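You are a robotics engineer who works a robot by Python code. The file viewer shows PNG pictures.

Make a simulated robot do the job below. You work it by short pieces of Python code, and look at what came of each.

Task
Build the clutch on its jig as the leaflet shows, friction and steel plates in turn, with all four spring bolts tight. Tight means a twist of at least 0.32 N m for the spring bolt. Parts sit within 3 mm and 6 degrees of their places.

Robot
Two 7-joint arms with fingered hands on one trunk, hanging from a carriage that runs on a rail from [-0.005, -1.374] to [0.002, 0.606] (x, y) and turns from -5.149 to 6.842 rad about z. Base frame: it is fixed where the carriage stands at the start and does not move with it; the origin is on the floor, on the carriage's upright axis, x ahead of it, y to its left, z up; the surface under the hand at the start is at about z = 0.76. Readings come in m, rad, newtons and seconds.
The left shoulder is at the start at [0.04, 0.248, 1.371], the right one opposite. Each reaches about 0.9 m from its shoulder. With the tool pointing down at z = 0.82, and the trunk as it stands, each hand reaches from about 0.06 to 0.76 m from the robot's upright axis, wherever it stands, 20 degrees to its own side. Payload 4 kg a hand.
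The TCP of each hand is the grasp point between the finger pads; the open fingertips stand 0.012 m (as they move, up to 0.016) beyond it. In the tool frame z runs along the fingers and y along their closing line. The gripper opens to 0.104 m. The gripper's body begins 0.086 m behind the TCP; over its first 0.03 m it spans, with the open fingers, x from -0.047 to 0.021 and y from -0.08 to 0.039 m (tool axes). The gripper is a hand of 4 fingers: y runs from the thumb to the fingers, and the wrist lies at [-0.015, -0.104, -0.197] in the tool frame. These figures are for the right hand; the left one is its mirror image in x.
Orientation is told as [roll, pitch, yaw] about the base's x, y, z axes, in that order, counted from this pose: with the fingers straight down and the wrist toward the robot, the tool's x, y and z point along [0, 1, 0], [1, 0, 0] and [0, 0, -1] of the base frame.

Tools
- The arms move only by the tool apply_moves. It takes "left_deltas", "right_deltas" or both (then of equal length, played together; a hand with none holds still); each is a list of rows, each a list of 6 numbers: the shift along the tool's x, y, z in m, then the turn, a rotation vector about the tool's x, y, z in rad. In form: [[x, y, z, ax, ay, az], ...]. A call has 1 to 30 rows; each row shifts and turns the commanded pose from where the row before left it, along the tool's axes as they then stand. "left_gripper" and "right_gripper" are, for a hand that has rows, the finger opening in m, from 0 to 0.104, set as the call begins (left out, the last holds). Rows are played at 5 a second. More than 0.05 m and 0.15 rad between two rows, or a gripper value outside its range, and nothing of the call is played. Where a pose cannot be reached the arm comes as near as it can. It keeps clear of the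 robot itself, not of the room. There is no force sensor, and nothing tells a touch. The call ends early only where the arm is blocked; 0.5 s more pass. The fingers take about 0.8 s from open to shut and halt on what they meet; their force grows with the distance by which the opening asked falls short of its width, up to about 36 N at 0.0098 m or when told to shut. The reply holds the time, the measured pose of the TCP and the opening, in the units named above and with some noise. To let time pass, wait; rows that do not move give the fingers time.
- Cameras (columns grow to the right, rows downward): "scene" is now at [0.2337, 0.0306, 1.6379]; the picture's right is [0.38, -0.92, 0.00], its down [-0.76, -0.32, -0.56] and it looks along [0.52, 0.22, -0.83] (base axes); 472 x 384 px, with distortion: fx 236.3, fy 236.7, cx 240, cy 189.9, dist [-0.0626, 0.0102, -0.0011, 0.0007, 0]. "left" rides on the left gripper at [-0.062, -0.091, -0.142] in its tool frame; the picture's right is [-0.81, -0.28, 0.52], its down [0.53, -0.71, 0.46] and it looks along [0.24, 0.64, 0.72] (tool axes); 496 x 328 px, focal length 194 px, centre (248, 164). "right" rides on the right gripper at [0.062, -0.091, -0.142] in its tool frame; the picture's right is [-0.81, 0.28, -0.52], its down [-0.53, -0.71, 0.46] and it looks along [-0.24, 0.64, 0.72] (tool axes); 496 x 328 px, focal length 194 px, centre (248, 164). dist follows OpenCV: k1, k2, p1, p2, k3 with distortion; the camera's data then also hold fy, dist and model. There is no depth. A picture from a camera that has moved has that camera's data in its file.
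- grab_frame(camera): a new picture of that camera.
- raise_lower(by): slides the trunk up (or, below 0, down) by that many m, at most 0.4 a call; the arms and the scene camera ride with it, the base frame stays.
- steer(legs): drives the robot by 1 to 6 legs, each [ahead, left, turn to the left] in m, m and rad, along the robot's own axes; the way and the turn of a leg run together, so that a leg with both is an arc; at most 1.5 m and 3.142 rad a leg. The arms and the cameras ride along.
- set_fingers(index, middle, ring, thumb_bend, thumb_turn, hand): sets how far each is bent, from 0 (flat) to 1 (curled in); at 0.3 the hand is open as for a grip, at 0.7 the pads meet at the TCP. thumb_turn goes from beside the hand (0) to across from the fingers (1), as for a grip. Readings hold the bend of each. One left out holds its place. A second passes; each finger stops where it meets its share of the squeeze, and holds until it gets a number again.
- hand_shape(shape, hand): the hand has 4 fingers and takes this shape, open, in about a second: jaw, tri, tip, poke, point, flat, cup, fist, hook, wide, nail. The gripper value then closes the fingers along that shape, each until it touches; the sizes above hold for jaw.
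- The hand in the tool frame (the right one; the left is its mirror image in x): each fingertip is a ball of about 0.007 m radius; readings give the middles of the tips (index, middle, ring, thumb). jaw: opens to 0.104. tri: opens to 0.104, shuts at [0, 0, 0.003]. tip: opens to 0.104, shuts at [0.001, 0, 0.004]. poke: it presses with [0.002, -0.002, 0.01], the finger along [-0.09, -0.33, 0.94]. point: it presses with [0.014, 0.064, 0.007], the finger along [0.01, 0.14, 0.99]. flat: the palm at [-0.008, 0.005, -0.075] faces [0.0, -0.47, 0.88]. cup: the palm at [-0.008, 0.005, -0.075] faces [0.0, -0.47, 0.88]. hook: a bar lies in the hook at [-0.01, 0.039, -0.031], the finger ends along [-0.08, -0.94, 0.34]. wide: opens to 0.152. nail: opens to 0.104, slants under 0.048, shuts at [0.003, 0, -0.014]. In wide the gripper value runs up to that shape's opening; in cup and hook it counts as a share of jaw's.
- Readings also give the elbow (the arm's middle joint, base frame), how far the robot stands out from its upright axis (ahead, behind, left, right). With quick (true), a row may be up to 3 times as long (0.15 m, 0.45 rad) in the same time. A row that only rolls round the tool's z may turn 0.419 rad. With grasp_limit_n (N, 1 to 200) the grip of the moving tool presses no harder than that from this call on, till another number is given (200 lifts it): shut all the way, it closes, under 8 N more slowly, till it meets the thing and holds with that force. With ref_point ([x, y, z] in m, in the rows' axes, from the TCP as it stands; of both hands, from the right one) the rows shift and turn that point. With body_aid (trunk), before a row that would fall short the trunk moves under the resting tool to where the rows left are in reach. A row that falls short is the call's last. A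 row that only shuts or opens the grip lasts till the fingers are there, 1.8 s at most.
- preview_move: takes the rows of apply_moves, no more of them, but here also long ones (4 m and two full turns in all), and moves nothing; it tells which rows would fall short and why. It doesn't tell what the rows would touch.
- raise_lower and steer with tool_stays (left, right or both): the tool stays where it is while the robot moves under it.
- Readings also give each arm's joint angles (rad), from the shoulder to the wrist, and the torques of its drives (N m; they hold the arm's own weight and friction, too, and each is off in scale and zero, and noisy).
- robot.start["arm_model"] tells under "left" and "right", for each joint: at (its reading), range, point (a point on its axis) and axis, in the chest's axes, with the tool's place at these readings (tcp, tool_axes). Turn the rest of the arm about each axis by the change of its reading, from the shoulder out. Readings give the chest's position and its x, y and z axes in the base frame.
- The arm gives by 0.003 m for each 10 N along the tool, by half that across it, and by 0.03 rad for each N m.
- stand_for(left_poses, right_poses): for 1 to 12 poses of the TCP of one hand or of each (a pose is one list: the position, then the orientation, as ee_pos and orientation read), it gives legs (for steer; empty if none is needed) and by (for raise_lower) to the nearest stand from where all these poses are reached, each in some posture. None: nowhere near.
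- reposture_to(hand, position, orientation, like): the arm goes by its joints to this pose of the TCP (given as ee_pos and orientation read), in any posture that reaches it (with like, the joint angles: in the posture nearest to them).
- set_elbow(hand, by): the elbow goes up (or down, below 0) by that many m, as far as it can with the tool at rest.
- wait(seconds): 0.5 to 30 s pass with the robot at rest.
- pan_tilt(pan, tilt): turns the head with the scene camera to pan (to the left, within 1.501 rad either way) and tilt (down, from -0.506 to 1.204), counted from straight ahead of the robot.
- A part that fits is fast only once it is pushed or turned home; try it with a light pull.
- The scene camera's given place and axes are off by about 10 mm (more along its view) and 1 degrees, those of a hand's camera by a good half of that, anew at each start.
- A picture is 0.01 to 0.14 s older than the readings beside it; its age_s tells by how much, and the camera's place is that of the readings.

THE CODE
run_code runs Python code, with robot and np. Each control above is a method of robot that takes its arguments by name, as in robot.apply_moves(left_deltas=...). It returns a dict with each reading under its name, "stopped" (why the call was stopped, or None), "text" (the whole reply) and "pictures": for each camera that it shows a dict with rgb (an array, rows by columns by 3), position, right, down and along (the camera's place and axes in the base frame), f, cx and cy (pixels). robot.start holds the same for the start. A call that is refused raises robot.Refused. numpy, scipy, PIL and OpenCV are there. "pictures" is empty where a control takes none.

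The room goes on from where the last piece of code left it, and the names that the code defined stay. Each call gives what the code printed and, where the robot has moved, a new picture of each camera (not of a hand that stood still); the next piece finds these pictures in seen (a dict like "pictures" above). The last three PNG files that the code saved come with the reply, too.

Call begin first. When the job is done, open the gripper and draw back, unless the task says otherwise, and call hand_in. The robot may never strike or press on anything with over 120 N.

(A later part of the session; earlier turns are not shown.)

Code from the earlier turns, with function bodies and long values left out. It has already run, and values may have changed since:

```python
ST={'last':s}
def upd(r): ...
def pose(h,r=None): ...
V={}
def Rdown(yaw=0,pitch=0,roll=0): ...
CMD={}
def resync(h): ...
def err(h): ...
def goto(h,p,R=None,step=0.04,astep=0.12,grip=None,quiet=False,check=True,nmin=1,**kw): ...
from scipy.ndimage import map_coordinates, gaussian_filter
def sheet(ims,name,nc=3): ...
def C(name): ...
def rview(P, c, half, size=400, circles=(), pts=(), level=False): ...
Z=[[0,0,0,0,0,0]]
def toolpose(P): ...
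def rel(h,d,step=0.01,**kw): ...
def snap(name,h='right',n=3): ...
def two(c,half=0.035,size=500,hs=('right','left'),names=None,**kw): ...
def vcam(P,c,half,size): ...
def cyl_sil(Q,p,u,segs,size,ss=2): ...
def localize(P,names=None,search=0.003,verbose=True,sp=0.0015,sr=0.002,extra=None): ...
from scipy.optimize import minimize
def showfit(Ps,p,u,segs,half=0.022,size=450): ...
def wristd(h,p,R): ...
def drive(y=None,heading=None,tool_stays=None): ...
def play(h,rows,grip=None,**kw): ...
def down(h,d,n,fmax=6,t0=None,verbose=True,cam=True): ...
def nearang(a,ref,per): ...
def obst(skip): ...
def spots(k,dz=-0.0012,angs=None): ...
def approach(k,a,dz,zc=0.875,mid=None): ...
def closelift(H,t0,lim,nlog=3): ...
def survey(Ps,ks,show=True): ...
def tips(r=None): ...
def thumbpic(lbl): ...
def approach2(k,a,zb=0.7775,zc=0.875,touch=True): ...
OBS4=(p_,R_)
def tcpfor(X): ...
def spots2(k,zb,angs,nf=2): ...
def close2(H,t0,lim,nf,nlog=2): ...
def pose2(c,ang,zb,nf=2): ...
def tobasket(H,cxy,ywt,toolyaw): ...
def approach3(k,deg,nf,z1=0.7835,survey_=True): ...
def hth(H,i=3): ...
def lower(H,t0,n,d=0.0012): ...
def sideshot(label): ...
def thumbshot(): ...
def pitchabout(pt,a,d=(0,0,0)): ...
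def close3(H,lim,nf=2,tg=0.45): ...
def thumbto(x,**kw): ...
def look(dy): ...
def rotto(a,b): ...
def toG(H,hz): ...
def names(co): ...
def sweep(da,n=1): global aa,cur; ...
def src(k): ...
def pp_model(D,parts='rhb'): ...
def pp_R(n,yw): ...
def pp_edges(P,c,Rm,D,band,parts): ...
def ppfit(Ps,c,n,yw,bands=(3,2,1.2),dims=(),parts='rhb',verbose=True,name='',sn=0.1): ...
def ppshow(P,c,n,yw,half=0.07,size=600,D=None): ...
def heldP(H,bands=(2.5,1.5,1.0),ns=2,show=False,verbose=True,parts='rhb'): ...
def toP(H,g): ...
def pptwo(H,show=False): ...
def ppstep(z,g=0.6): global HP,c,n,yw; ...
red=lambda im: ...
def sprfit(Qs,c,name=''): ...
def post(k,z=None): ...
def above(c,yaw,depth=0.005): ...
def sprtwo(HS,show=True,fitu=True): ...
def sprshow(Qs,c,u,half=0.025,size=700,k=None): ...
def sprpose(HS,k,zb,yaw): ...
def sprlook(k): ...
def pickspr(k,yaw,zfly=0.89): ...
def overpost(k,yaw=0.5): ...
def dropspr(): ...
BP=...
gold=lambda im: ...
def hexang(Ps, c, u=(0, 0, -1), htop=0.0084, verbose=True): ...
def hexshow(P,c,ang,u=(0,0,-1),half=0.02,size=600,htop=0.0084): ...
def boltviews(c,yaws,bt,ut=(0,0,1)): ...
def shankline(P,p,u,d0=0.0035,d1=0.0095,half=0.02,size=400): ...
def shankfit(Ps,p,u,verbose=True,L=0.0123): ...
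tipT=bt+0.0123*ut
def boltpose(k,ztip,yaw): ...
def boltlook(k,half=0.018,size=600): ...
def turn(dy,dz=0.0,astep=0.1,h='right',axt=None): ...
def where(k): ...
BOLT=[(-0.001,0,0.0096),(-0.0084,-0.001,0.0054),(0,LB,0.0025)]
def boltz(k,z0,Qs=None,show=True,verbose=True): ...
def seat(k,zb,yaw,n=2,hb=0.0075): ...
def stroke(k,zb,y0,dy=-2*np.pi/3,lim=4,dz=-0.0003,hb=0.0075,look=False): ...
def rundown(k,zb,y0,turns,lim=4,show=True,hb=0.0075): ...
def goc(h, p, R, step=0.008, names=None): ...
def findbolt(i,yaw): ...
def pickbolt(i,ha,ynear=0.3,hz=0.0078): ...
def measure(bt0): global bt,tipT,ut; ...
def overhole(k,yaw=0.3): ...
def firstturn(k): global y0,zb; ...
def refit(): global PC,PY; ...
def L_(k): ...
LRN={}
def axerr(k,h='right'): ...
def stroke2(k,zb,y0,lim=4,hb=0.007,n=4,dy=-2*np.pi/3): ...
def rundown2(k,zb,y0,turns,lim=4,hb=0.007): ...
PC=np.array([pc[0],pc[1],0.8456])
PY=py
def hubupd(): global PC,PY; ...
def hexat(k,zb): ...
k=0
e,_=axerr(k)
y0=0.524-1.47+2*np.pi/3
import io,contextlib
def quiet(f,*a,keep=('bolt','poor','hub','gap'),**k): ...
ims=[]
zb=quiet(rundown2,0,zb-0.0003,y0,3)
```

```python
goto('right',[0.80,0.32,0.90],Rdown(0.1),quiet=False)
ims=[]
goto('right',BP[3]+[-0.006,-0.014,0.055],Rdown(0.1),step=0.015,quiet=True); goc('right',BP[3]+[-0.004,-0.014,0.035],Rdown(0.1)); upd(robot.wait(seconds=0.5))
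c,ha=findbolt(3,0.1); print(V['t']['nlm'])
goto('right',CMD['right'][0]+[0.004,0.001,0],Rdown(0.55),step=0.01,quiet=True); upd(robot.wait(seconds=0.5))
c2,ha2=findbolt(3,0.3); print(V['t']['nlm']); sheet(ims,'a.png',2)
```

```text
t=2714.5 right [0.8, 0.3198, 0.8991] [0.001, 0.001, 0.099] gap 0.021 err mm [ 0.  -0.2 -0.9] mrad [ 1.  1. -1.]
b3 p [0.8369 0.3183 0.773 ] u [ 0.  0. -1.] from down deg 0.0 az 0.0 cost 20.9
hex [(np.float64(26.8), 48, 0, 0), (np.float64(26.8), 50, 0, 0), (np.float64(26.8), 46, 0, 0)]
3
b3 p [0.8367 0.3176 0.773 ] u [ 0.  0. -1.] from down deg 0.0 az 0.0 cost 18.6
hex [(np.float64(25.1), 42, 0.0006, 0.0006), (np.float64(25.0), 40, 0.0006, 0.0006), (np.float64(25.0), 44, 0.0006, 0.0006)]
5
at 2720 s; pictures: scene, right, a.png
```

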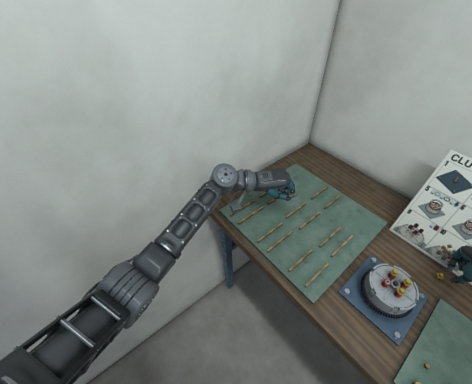

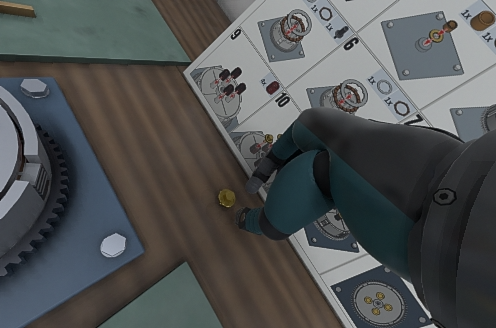

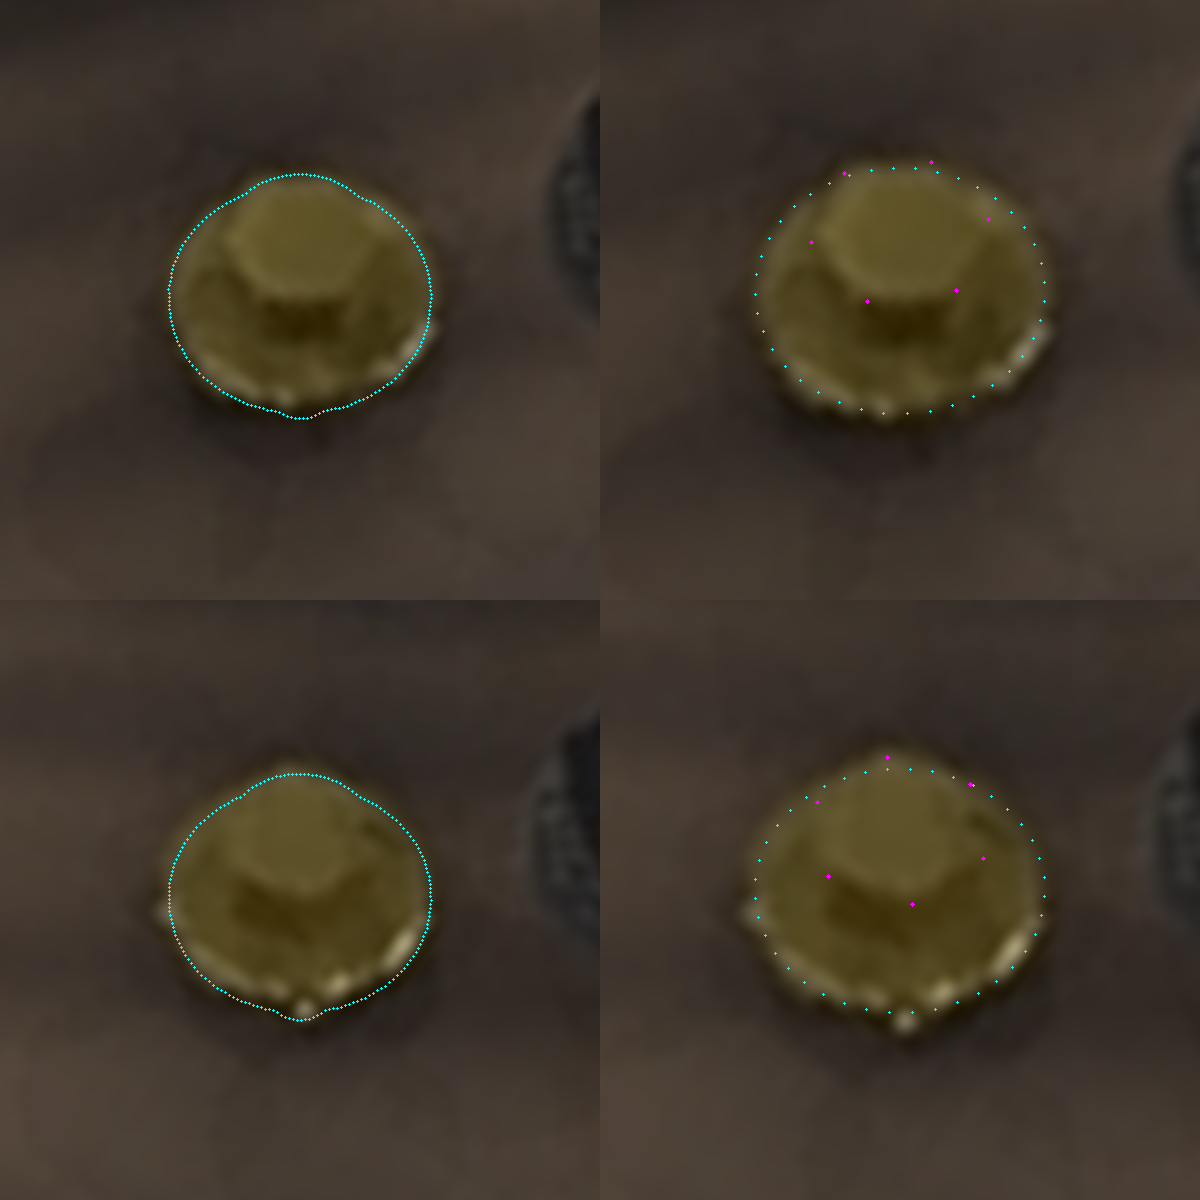

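```python
BP[3]=np.array([0.8368,0.3178,0.7731]); ims=[]
print(wristd('right',BP[3]+[0,0,0.012],Rdown(0.77)))
R=Rdown(0.77); goto('right',CMD['right'][0]+[0.002,0.0,-0.004],R,step=0.01,quiet=True); upd(robot.wait(seconds=0.5))
c,ha=findbolt(3,0.1); print(V['t']['nlm']); sheet(ims,'a.png',2)
```

```text
0.666016047374733
b3 p [0.8367 0.3179 0.7731] u [ 0.  0. -1.] from down deg 0.0 az 0.0 cost 21.2
hex [(np.float64(27.2), 40, 0.0006, 0), (np.float64(27.2), 38, 0.0006, 0), (np.float64(27.2), 42, 0.0006, 0)]
6
at 2721 s; pictures: scene, right, a.png
```

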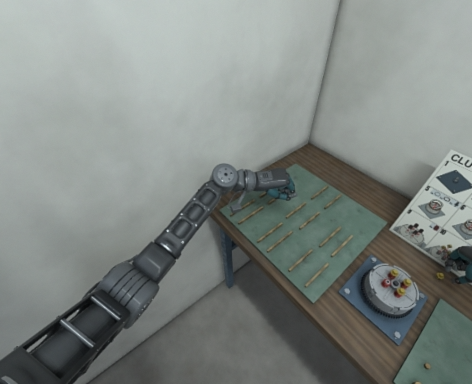

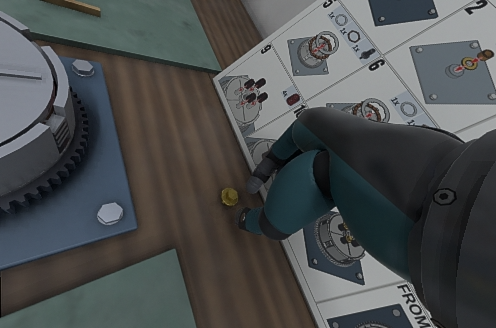

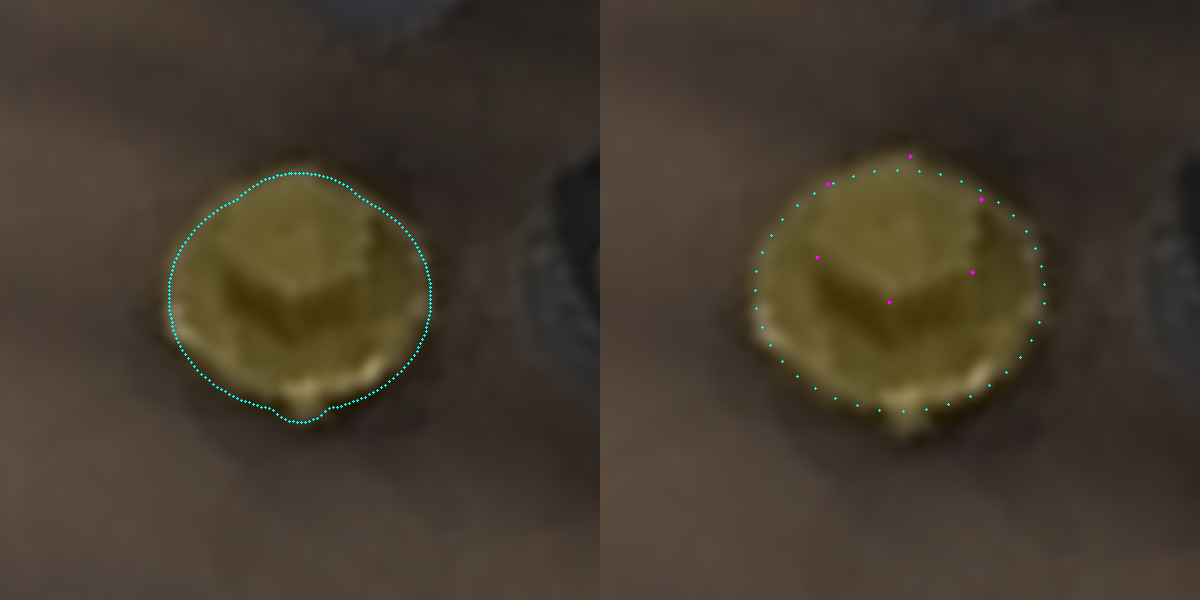

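```python
BP[3]=np.array([0.8368,0.3179,0.7731]); ims=[]
bt=pickbolt(3,np.radians(41),0.7,hz=0.0075); sheet(ims,'a.png',3)
```

```text
fine right [ 0.4 -0.5 -3.8] [ 5. -1. -3.] lm5 -> [-0.4  0.5 -1.6] [ 2. -2. -3.] lm5 -> [ 0.1 -0.3 -0.7] [ 2. -1. -3.] lm5
fine right [ 0.5 -0.   0.2] [ 5. -1. -3.] lm5 -> [ 0.1 -0.1  0.1] [ 3. -1. -3.] lm5
t=2728.0 grip right 0.0 -> gap 0.0085 tips [[0.0009, 0.0108, 0.0036], [-0.0084, -0.0032, -0.0536], [-0.0254, -0.0069, -0.0595], [-0.0001, -0.0112, 0.0033]]
bt [ 0.68530237 -0.82648553 12.61569977]
0.0084 [[0.0009, 0.0108, 0.0036], [-0.0084, -0.0032, -0.0536], [-0.0254, -0.0069, -0.0595], [-0.0004, -0.0092, 0.0032]]
at 2729 s; pictures: scene, right, a.png
```

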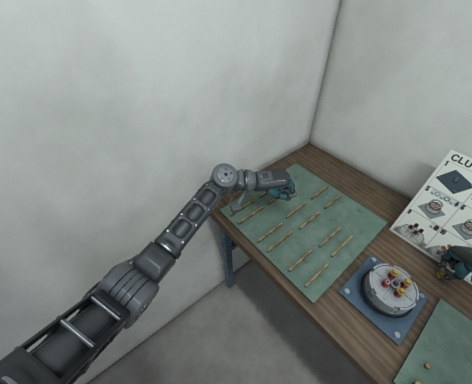

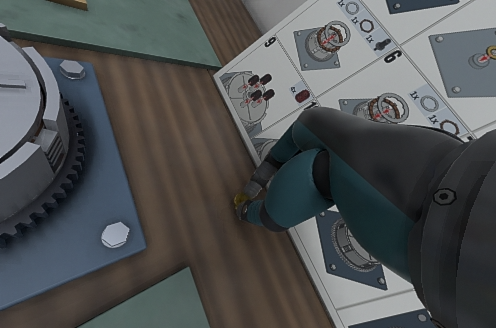

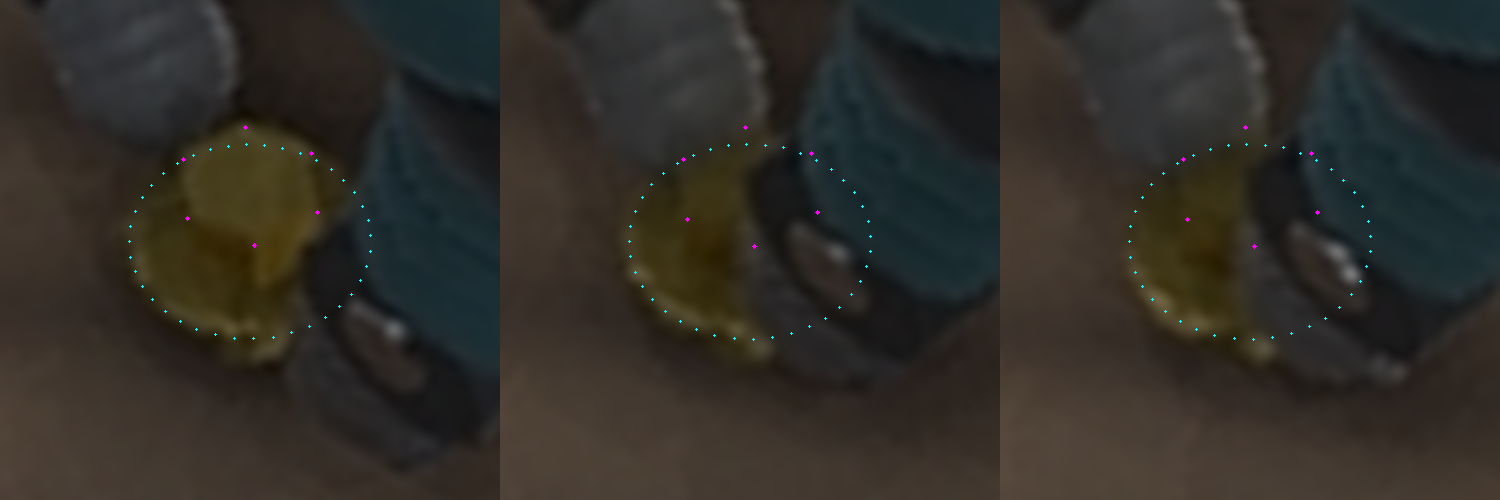

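```python
rel('right',[-0.01,0,0.04],step=0.008,quiet=True); goto('right',[0.78,0.32,0.905],Rdown(0.7),step=0.015,quiet=True); goto('right',[0.72,0.40,0.91],Rdown(0.75),step=0.015,quiet=True)
drive(heading=-0.10); drive(y=0.412); print(ST['last']['right_fingertips'])
goto('left',*OBS4,quiet=False)
goto('right',[0.655,0.33,0.90],Rdown(0.6),step=0.015,quiet=True)
ims=[]; measure(np.array([0.0008,-0.0008,0.012])); sheet(ims,'a.png',3)
```

```text
t=2736.4 left: [0.7748, 0.4112, 0.8822] [0.198, -0.686, -1.158] gap 0.0002 | right: [0.6629, 0.065, 0.9109] [0.004, -0.002, 0.274] gap 0.0083 stopped: None
robot [0.0035, 0.35, -0.105] chest [0.0005, 0.3502, 1.1201] out [0.79, 0.094, 0.39, 0.525] elbows [0.3255, 0.6396, 0.9263] [0.2462, -0.1284, 1.0897] stopped None
t=2738.5 left: [0.7751, 0.4736, 0.8813] [0.198, -0.684, -1.157] gap 0.0002 | right: [0.6629, 0.1281, 0.9103] [0.004, -0.002, 0.274] gap 0.0083 stopped: None
robot [0.001, 0.4151, -0.103] chest [0.0017, 0.4138, 1.1196] out [0.79, 0.094, 0.389, 0.525] elbows [0.3232, 0.7054, 0.9265] [0.2464, -0.0642, 1.0905] stopped None
[[0.0009, 0.0108, 0.0036], [-0.0084, -0.0032, -0.0536], [-0.0247, -0.0062, -0.0618], [-0.0004, -0.0092, 0.0032]]
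t=2739.5 left [0.7768, 0.4705, 0.8811] [0.198, -0.684, -1.157] gap 0.0002 err mm [ 1.  -1.  -0.5] mrad [-1.  1.  5.]
shank p [ -1.5   1.7 -12.1] u [ 0.011 -0.017 -1.   ] tip [ -1.4   1.4 -24.4] w [np.float64(4.3), np.float64(4.4), np.float64(4.3)] rms mm 0.12
shank p [ -1.5   1.7 -12.1] u [ 0.011 -0.021 -1.   ] tip [ -1.4   1.4 -24.4] w [np.float64(4.3), np.float64(4.3), np.float64(4.3)] rms mm 0.12
[ 1.67103094 -1.52098329 12.0994984 ] [-0.02053469  0.01074854  0.99973136]
at 2751 s; pictures: scene, right, left, a.png
```

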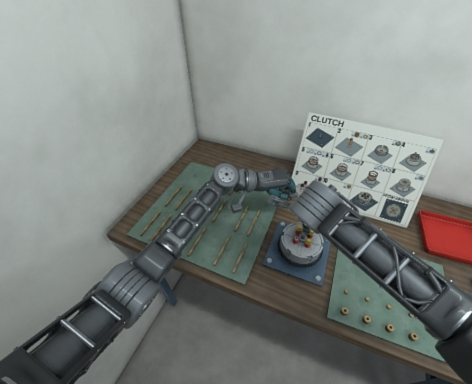

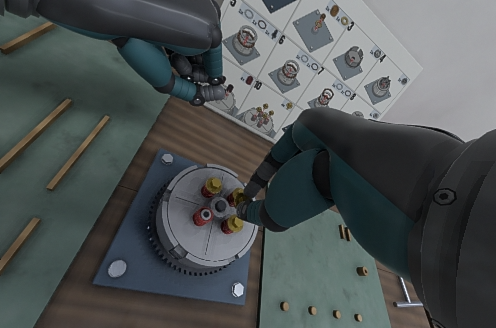

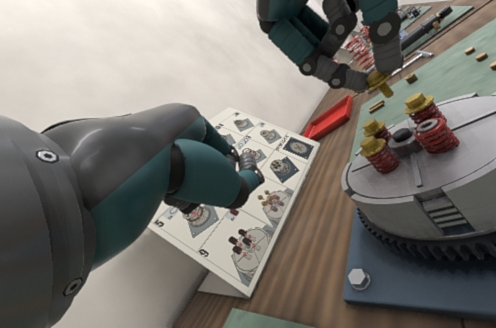

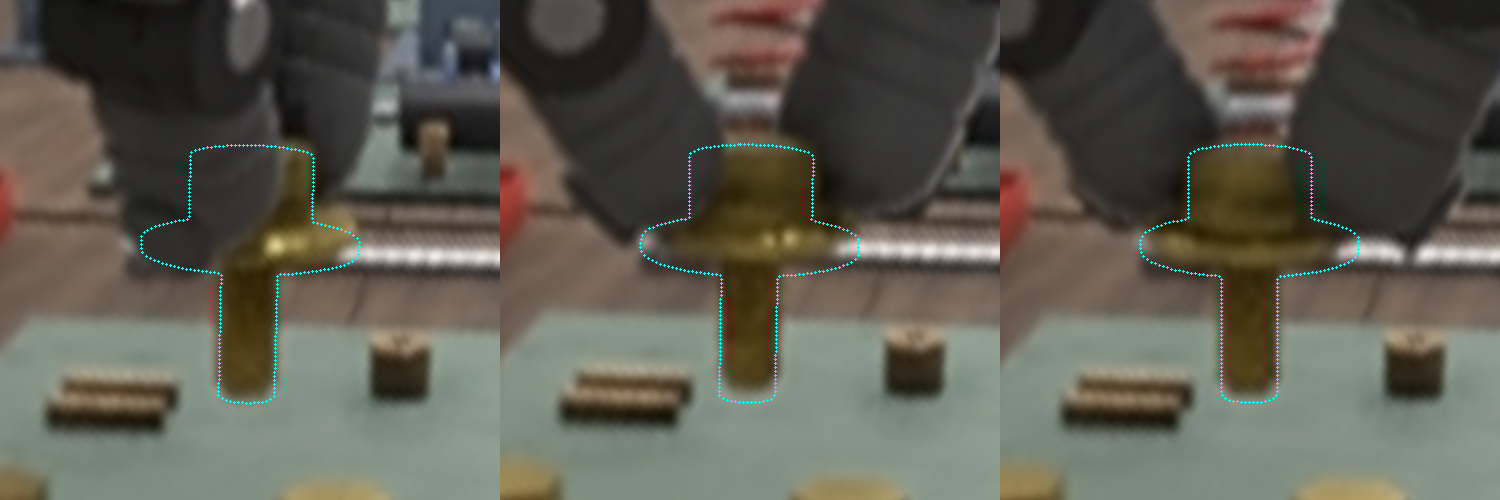

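```python
hubupd(); ims=overhole(1,0.5); sheet(ims,'a.png',2)
```

```text
hub turn deg [1.1]
fine right [ 0.9 -0.8 -0.3] [-5.  2.  7.] lm10 -> [ 0.1 -0.3 -0.4] [ 0. -5. -2.] lm10
fine right [-1.   0.2 -0.1] [-0. -6. -2.] lm10 -> [-0.3  0.4  0.5] [-1. -5. -2.] lm10 -> [ 0.3 -0.1  0. ] [-1. -5. -2.] lm10
tip-hole [-0.4  0.1  3. ] hole seen [-0.3 -1.7  0. ] 0.96 shank lateral mm [1.5 1.1 0.4 0.3 0.2 0.3 0.5]
at 2756 s; pictures: scene, right, a.png
```

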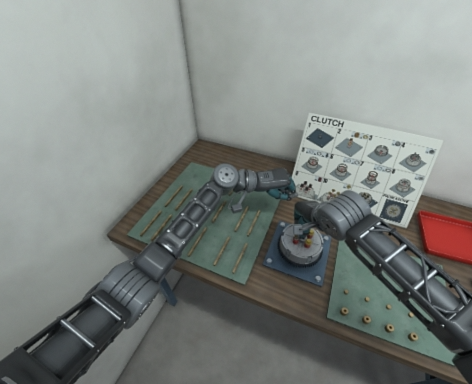

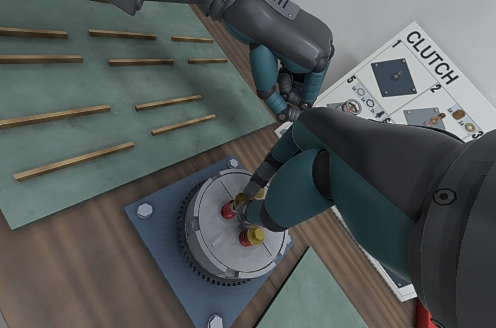

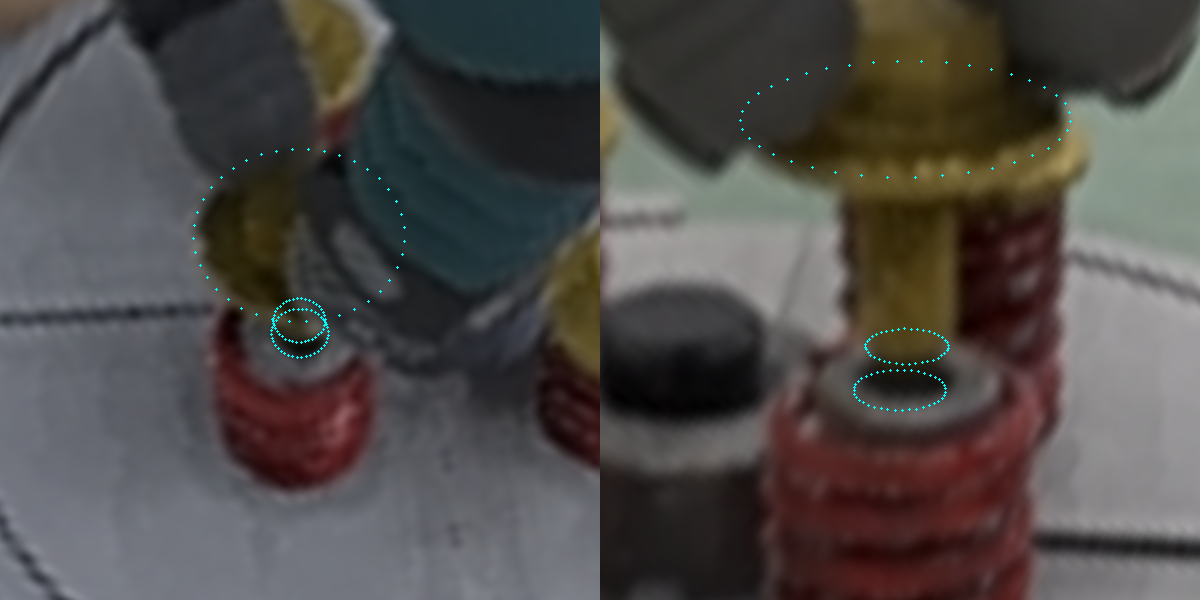

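```python
t0=np.array(ST['last']['right_joint torques']); ims=[]
for i in range(2):
    ok,t0=down('right',[0,0,-0.001],3 if i<1 else 4,fmax=1.8,t0=t0); ims+=boltlook(1,size=450)
    if not ok: break
if ok:
    ok,t0=down('right',[0,0,-0.001],8,fmax=2.5,t0=t0); Qs=two(post(1)+[0,0,0.004],0.018,450)
q,Rq=toolpose(V['kright']); dep=(q+Rq@tipT-post(1))*1000; print('tip',dep,ST['last']['right_fingertips'])
sheet(ims,'a.png',2)
```

```text
cmd z 0.872 at [0.6498 0.4195 0.8724] F [-1.2 -0.8  1.1]
  cmd z 0.871 at [0.6497 0.4194 0.871 ] F [-1.  -0.7  1. ]
  cmd z 0.87 at [0.6497 0.4195 0.8699] F [-0.9 -0.7  0.8]
tip-hole [-0.5  0.2 -0. ] hole seen [ 0.5 -1.3  0. ] 0.83 shank lateral mm [1.1 0.8 0.8 0.7 0.5 0.6 0.7]
  cmd z 0.869 at [0.6495 0.4195 0.8687] F [-1.  -0.6  0.9]
  cmd z 0.868 at [0.6495 0.4195 0.8674] F [-1.1 -0.7  0.9]
  cmd z 0.867 at [0.6494 0.4195 0.8662] F [-1.  -0.6  1. ]
  cmd z 0.866 at [0.6494 0.4194 0.865 ] F [-0.9 -0.7  0.9]
tip-hole [-0.9  0.2 -5. ] hole seen [-0.  -1.3  0. ] 0.79 shank lateral mm [ 1.4  0.7  0.4  0.2  0.1 -0. ]
  cmd z 0.865 at [0.6493 0.4195 0.8648] F [-0.4 -0.3  0.6]
  cmd z 0.864 at [0.6493 0.4194 0.8639] F [-0.9 -0.7  1. ]
  cmd z 0.863 at [0.6493 0.4195 0.8626] F [-0.3 -0.4  0.6]
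  cmd z 0.862 at [0.6494 0.4196 0.8626] F [-1.3 -0.8  2.6]
  contact
tip [-0.79544051  0.33219285 -7.38509663] [[0.0008, 0.0102, 0.0033], [-0.0084, -0.0032, -0.0536], [-0.0247, -0.0062, -0.0618], [0.0009, -0.0108, 0.0029]]
at 2761 s; pictures: scene, right, a.png
```

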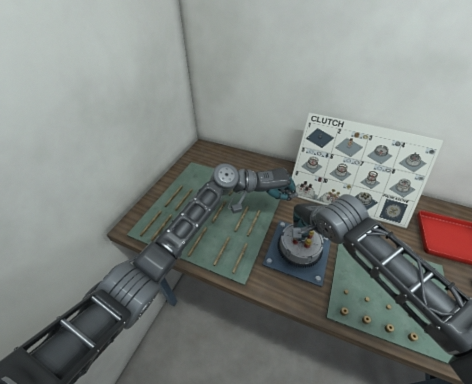

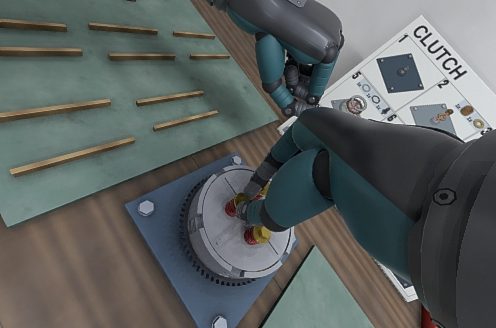

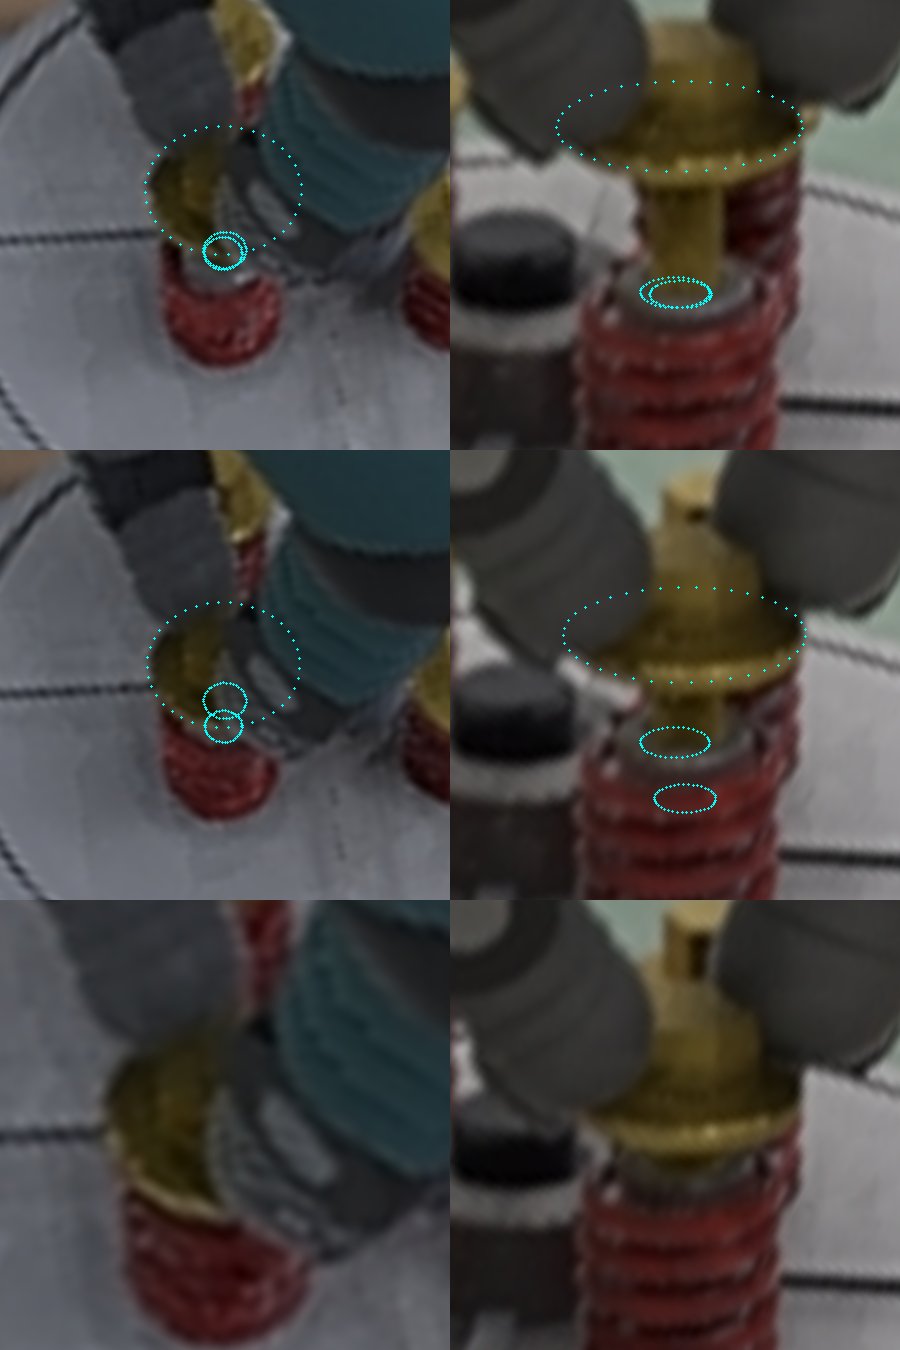

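```python
def boltz(k,z0,Qs=None,show=True,verbose=True):
    QL=localize(snap('kleft','left',4),verbose=False) if Qs is None else Qs['left']
    c0=post(k,z0); Qv=vcam(QL,c0+[0,0,0.002],0.016,320); im=rview(QL,c0+[0,0,0.002],0.016,320); M=np.clip((gold(im)-0.22)/0.2,0,1)*(red(im)<0.27)
    best=[]; W=np.ones((320,1)); 
    if k==1: W[:170]=0
    for dz in np.arange(-0.003,0.0031,0.0001):
        for dx in (-0.0008,-0.0004,0,0.0004,0.0008,0.0012):
            c=c0+Qv['right']*dx+[0,0,dz]; S=cyl_sil(Qv,c,np.array([0,0,-1.]),BOLT[:2]+[(0,max(c[2]-PC[2],0.0001),0.0025)],320,ss=1); best.append(((W*(S-M)**2).sum(),dz,dx))
    _,dz,dx=min(best); c=c0+Qv['right']*dx+[0,0,dz]
    if verbose: print('bolt',k,'flange underside above post mm',round((c[2]-PC[2])*1000,1),'dx',dx)
    if show: ims.extend(showfit([QL],c,[0,0,-1],BOLT[:2],0.018,450))
    return c[2]
ims=[]; FILLED=[0,1,2,3]; firstturn(1); ha=hexat(1,PC[2]+0.005); sheet(ims,'a.png',4)
```

```text
t=2762.9 grip right 0.0 -> gap 0.008 tips [[0.0009, 0.0097, 0.0033], [-0.0084, -0.0032, -0.0536], [-0.0247, -0.0062, -0.0618], [0.0009, -0.0108, 0.0029]]
yaw -0.751 axis err [-0.1 -4.1 14.3] lm 11 tq [19.21, -1.38, 6.11, 0.43, -1.02, 0.55, 0.25] gap 0.0076
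bolt 1 flange underside above post mm 5.8 dx 0
hex [(np.float64(43.5), 26, 0, 0.0006), (np.float64(43.5), 24, 0, 0.0006), (np.float64(43.4), 28, 0, 0.0006)]
y0 1.5009831567151233 expected 1.3443951023931953
hex [(np.float64(25.9), 28, 0.0006, 0.0006), (np.float64(25.9), 30, 0.0006, 0.0006), (np.float64(25.8), 26, 0.0006, 0.0006)]
at 2773 s; pictures: scene, right, a.png
```

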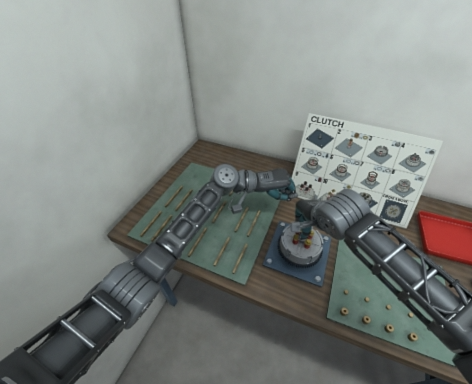

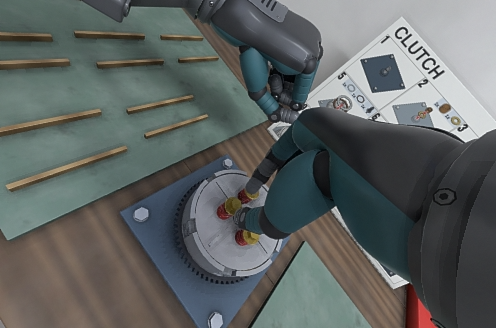

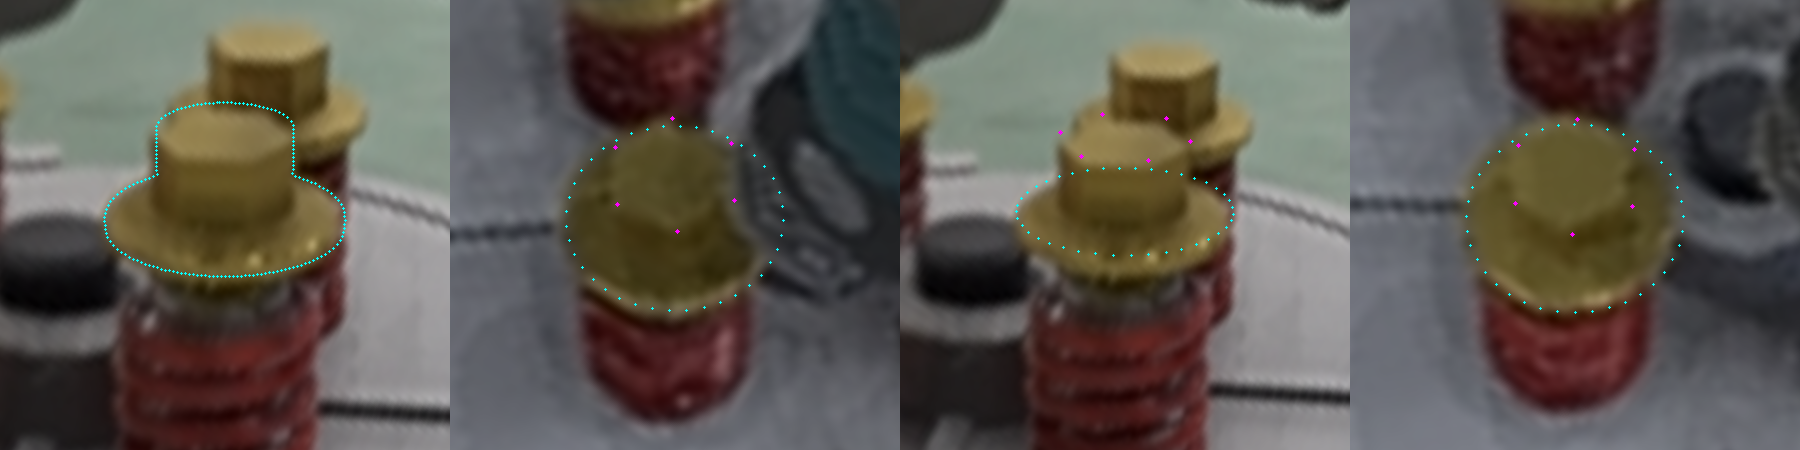

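```python
ZB={0:PC[2]+0.001,1:PC[2]+0.005,2:PC[2]+0.001,3:PC[2]+0.001}
def hubfit(Ps=None,show=True,free=False):
    global PC,PY
    if Ps is None: Ps=[localize(snap('kright','right',4),verbose=False)]
    c0=PC.copy(); S=200; Qs=[vcam(P,c0,0.045,S) for P in Ps]; Ms=[]
    for P in Ps:
        im=rview(P,c0,0.045,S); Ms.append(np.clip((gold(im)-0.25)/0.2,0,1)*(red(im)<0.27))
    def pts(x): return [np.array([c0[0]+x[1]*0.001*free+0.024*np.cos(PY+x[0]*0.04+np.pi/4+k*np.pi/2),c0[1]+x[2]*0.001*free+0.024*np.sin(PY+x[0]*0.04+np.pi/4+k*np.pi/2),ZB[k]]) for k in range(4)]
    def cost(x):
        c=0
        for Q,M in zip(Qs,Ms):
            D=np.max([cyl_sil(Q,p,np.array([0,0,-1.]),BOLT[:2],S) for p in pts(x)],0)-M; D=np.where(D>0,D*0.4,D); c+=(gaussian_filter(D,1.2)**2).sum()
        return c
    x=np.array([min(np.arange(-5,5.1,0.5),key=lambda a:cost([a,0,0])),0,0])
    so=minimize(cost,x,method='Nelder-Mead',options=dict(initial_simplex=np.vstack([x,x+0.5*np.eye(3)]),xatol=0.03,fatol=0.05,maxfev=120)); x=so.x
    PY+=x[0]*0.04
    if free: PC[:2]+=x[1:]*0.001
    print('hub turned deg',round(np.degrees(x[0]*0.04),1),'PY',round(np.degrees(PY),1),PC.round(4))
    if show: ims.append(rview(Ps[0],c0,0.045,450,circles=[(post(k,ZB[k]+0.0005),0.0096) for k in range(4)]))
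k=1; ims=[]; zb=PC[2]+0.005
d=-0.025*CMD['right'][1][:,0]; rel('right',d+[0,0,0.01],step=0.012,quiet=True); hubfit(); rel('right',-d-[0,0,0.01],step=0.012,quiet=True)
turn(0.49-ST['last']['right_orientation'][2],astep=0.15); play('right',Z,grip=0.019)
e,_=axerr(k); rel('right',[-e[0],-e[1],zb-PC[2]+0.008-e[2]],step=0.005,quiet=True)
stroke2(k,zb,0.49,dy=-1.3); LRN.pop(k); y0=0.49-1.3+2*np.pi/3+0.07
rel('right',[0,0,0.016],step=0.008,quiet=True); turn(y0-ST['last']['right_orientation'][2],astep=0.15); zb=boltz(k,zb); ha=hexat(k,zb); print(np.degrees(y0)%60)
zb=quiet(rundown2,k,zb-0.0005,y0,2); sheet(ims,'a.png',4); print(err('right'))
```

```text
hub turned deg -2.2 PY -1.4 [0.6649 0.4034 0.8456]
fine right [ 0.4 -1.6 -1.5] [ -9. -22.   1.] lm10 -> [ 0.5 -0.5 -0.5] [ -5. -12.   0.] lm10 -> [-0.2  0.  -0.1] [-2. -4.  2.] lm10
  gap 0.0096 -> 0.0087 sep 0.0208 errs [[1.2, -0.4, 0.6], [0.8, -0.4, 0.8], [0.1, -2.1, 1.2], [-0.6, -2.5, 1.4]]
bolt 1 flange underside above post mm 5.8 dx 0.0004
hex [(np.float64(21.4), 34, 0, 0), (np.float64(21.4), 36, 0, 0), (np.float64(21.3), 42, -0.0006, -0.0006)]
17.601123160319077
  gap 0.0075 -> 0.0063 sep 0.0192 errs [[1.6, -0.2, 0.8], [1
  gap 0.0045 -> 0.0042 sep 0.0212 errs [[-0.1, 0.3, 0.8], [0
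  gap 0.0089 -> 0.0098 sep 0.0216 errs [[0.1, 0.6, 0.1], [0.
bolt 1 flange underside above post mm 4.9 dx 0
  gap 0.0071 -> 0.0083 sep 0.0227 errs [[0.1, 0.1, -0.1], [-
  gap 0.0086 -> 0.0077 sep 0.0221 errs [[0.6, 0.2, -0.4], [1
  gap 0.0055 -> 0.0059 sep 0.0202 errs [[-0.4, 0.2, 0.2], [-
bolt 1 flange underside above post mm 4.6 dx 0.0008
(array([-0.48878764, -3.0868739 , -0.78821353]), array([-2.27935674, -2.23463384, -4.39688054]))
at 2887 s; pictures: scene, right, a.png
```

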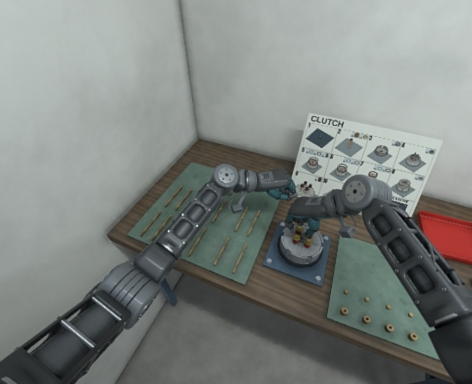

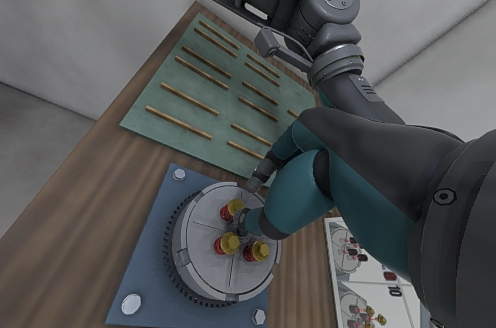

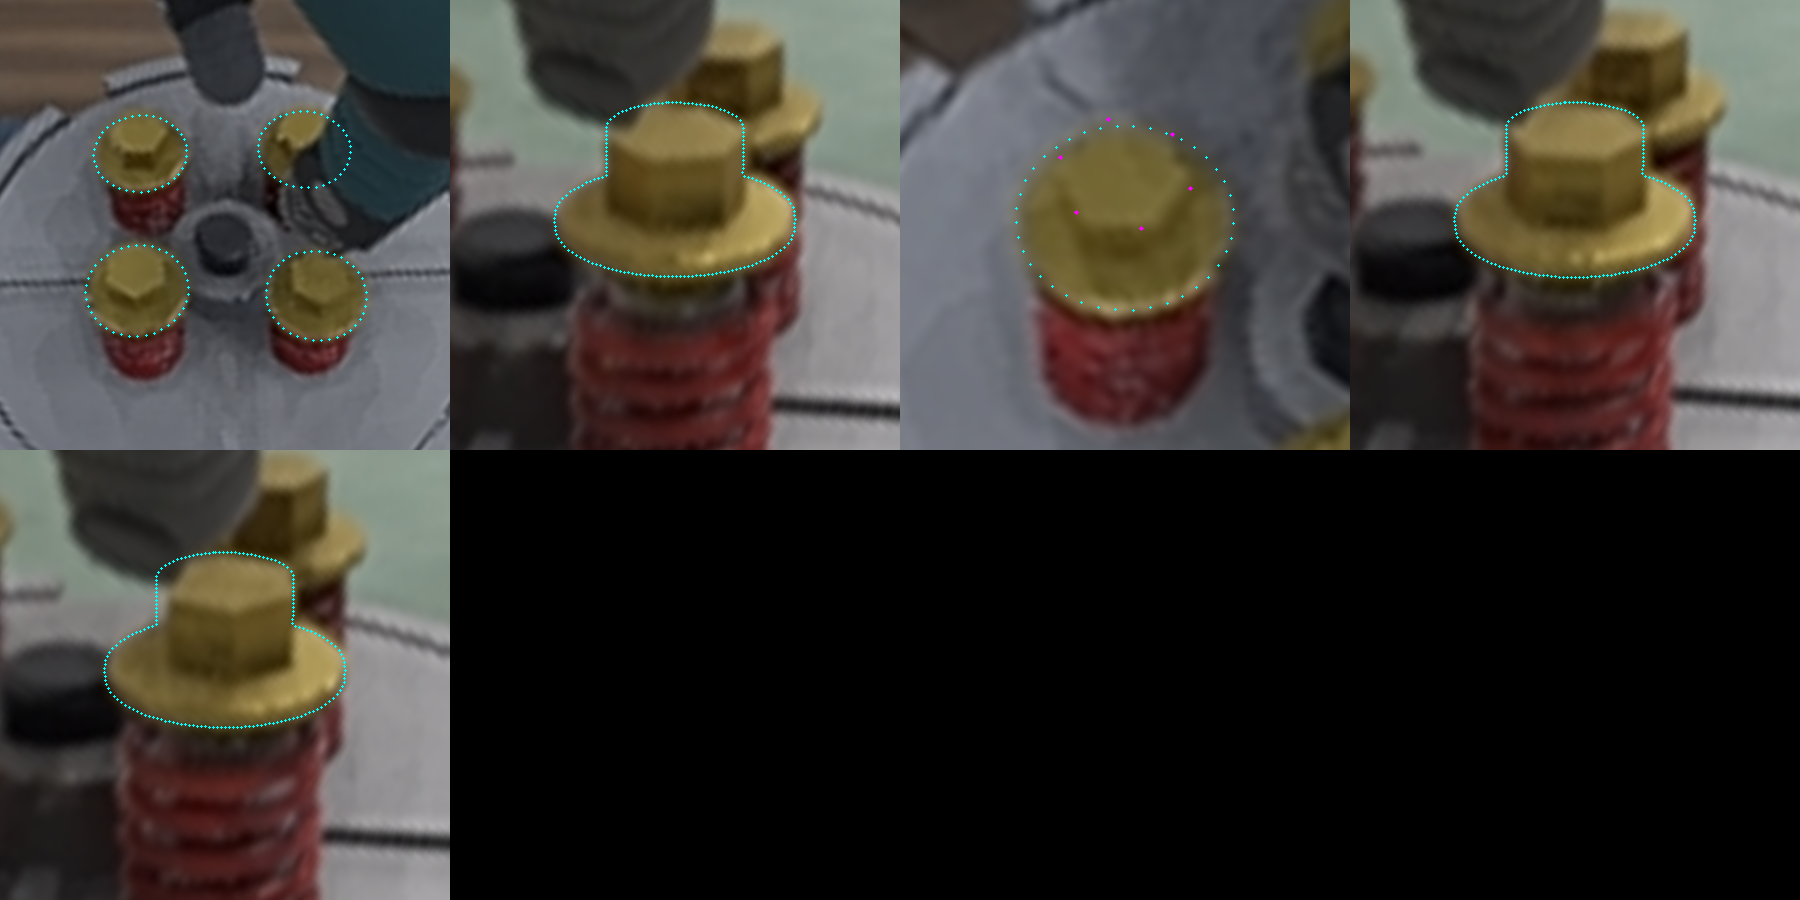

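```python
ims=[]; ZB[1]=zb-0.0008; hubfit(); ha=hexat(1,zb-0.0008); y1=nearang(ha,1.15,np.pi/3); print(y0,y1)
y0=float(np.clip(y1,1.05,1.45)); turn(y0-ST['last']['right_orientation'][2],astep=0.15)
zb=quiet(rundown2,1,zb,y0,3,hb=0.0063); sheet(ims,'a.png',4); print(err('right'))
```

```text
hub turned deg 1.4 PY 0.1 [0.6649 0.4034 0.8456]
hex [(np.float64(24.9), 0, 0, 0), (np.float64(24.9), 2, 0, 0), (np.float64(24.9), 58, 0, 0)]
1.3543951023931953 1.0471975511965979
  gap 0.0054 -> 0.0035 sep 0.0209 errs [[-0.8, -0.9, 0.5], [
  gap 0.0042 -> 0.003 sep 0.0211 errs [[1.1, -0.2, 0.2], [0.
  gap 0.001 -> 0.0008 sep 0.02 errs [[0.3, 0.7, 0.6], [-0.4,
bolt 1 flange underside above post mm 2.5 dx 0
  gap 0.0081 -> 0.0091 sep 0.0215 errs [[0.1, -0.9, 0.5], [0
  gap 0.0081 -> 0.0074 sep 0.0222 errs [[0.9, 0.6, 0.1], [0.
  gap 0.0056 -> 0.0047 sep 0.0207 errs [[0.8, -0.5, 0.6], [0
bolt 1 flange underside above post mm 1.8 dx 0
  gap 0.0068 -> 0.0056 sep 0.0214 errs [[0.2, 0.2, 0.4], [0.
  gap 0.0087 -> 0.0087 sep 0.0208 errs [[-0.8, 0.7, 0.4], [-
  gap 0.0112 -> 0.0086 sep 0.0174 errs [[0.4, 0.8, 0.1], [-0
bolt 1 flange underside above post mm 1.3 dx 0
(array([ 0.14890302, -5.78360274, -1.58358389]), array([ 3.06389304, -0.5917984 ,  1.20349718]))
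at 3036 s; pictures: scene, right, a.png
```

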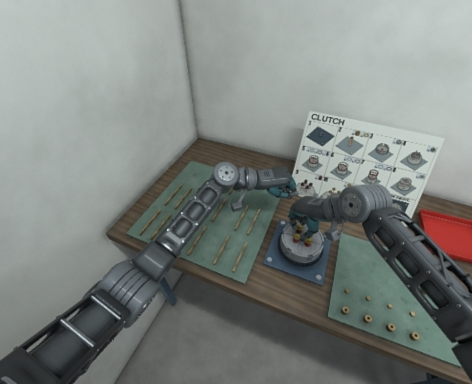

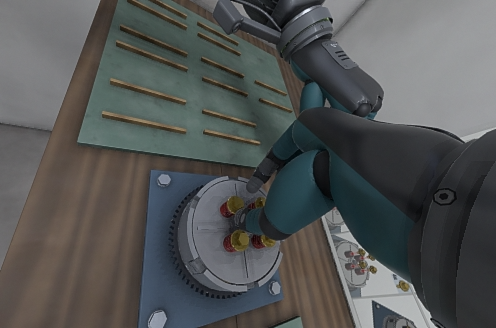

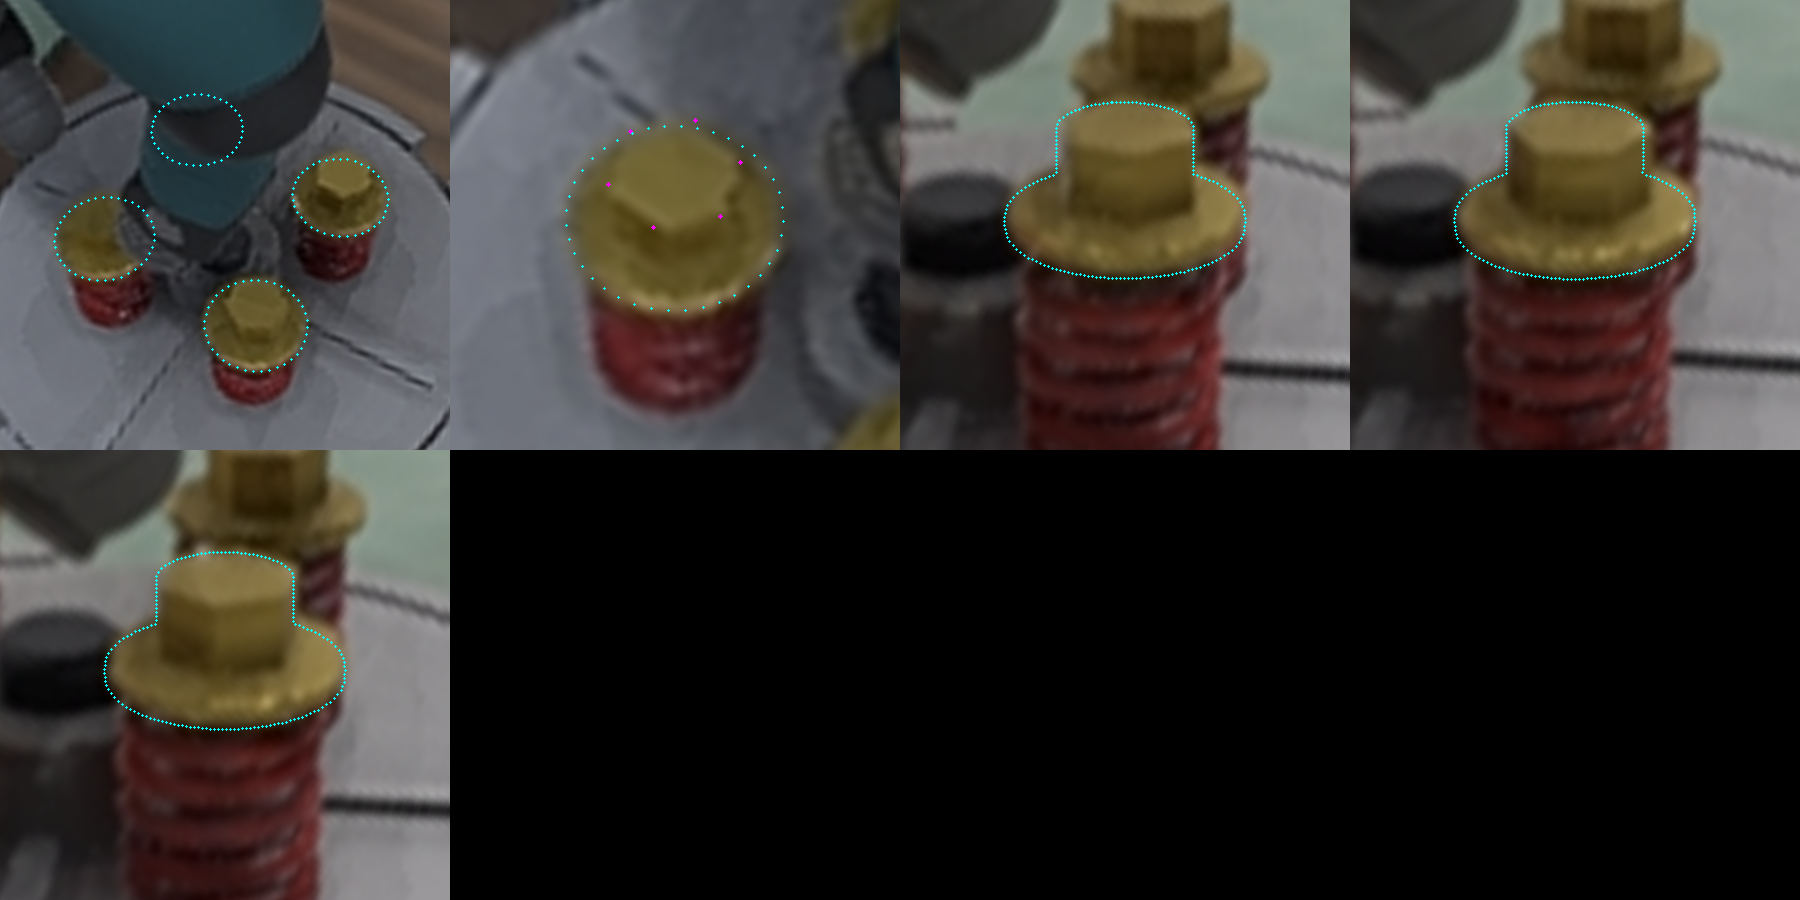

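```python
ZB[1]=PC[2]+0.001
rel('right',[0,0,0.035],step=0.012,quiet=True); resync('right')
goto('right',[0.66,0.25,0.92],Rdown(0.3),quiet=True)
WV=[]
for p,yw in (([0.70,-0.16,0.86],0.4),([0.66,-0.17,0.85],-0.3),([0.76,-0.13,0.85],0.2),([0.70,-0.10,0.85],1.1)):
    try: goto('right',p,Rdown(yw),quiet=True)
    except RuntimeError as e: print(str(e)[:200]); continue
    upd(robot.wait(seconds=0.5)); P=snap('w%d'%len(WV),'right',4); Q=localize(P,verbose=False); print(P['nlm']); WV.append(Q)
sheet([rview(Q,[0.695,-0.11,0.768],0.11,800) for Q in WV],'a.png',2)
```

```text
right hand would fall short: row 11 (row 11: the arm is stretched; short by 0.039 m and 0.017 rad; no clear posture reaches the last pose from here; it does with the tool turned by [-0.192, -0.489, 0.
0
right hand would fall short: row 4, 5 (row 4: the arm is stretched; short by 0.022 m and 0.105 rad; no clear posture reaches the last pose from here; with body_aid the robot looks for a place from whi
right hand would fall short: row 7, 8, 9, 10, 11, 12 (row 7: the arm is stretched; short by 0.003 m and 0.052 rad; no clear posture reaches the last pose from here; with body_aid the robot looks for a
at 3042 s; pictures: scene, right, a.png
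```

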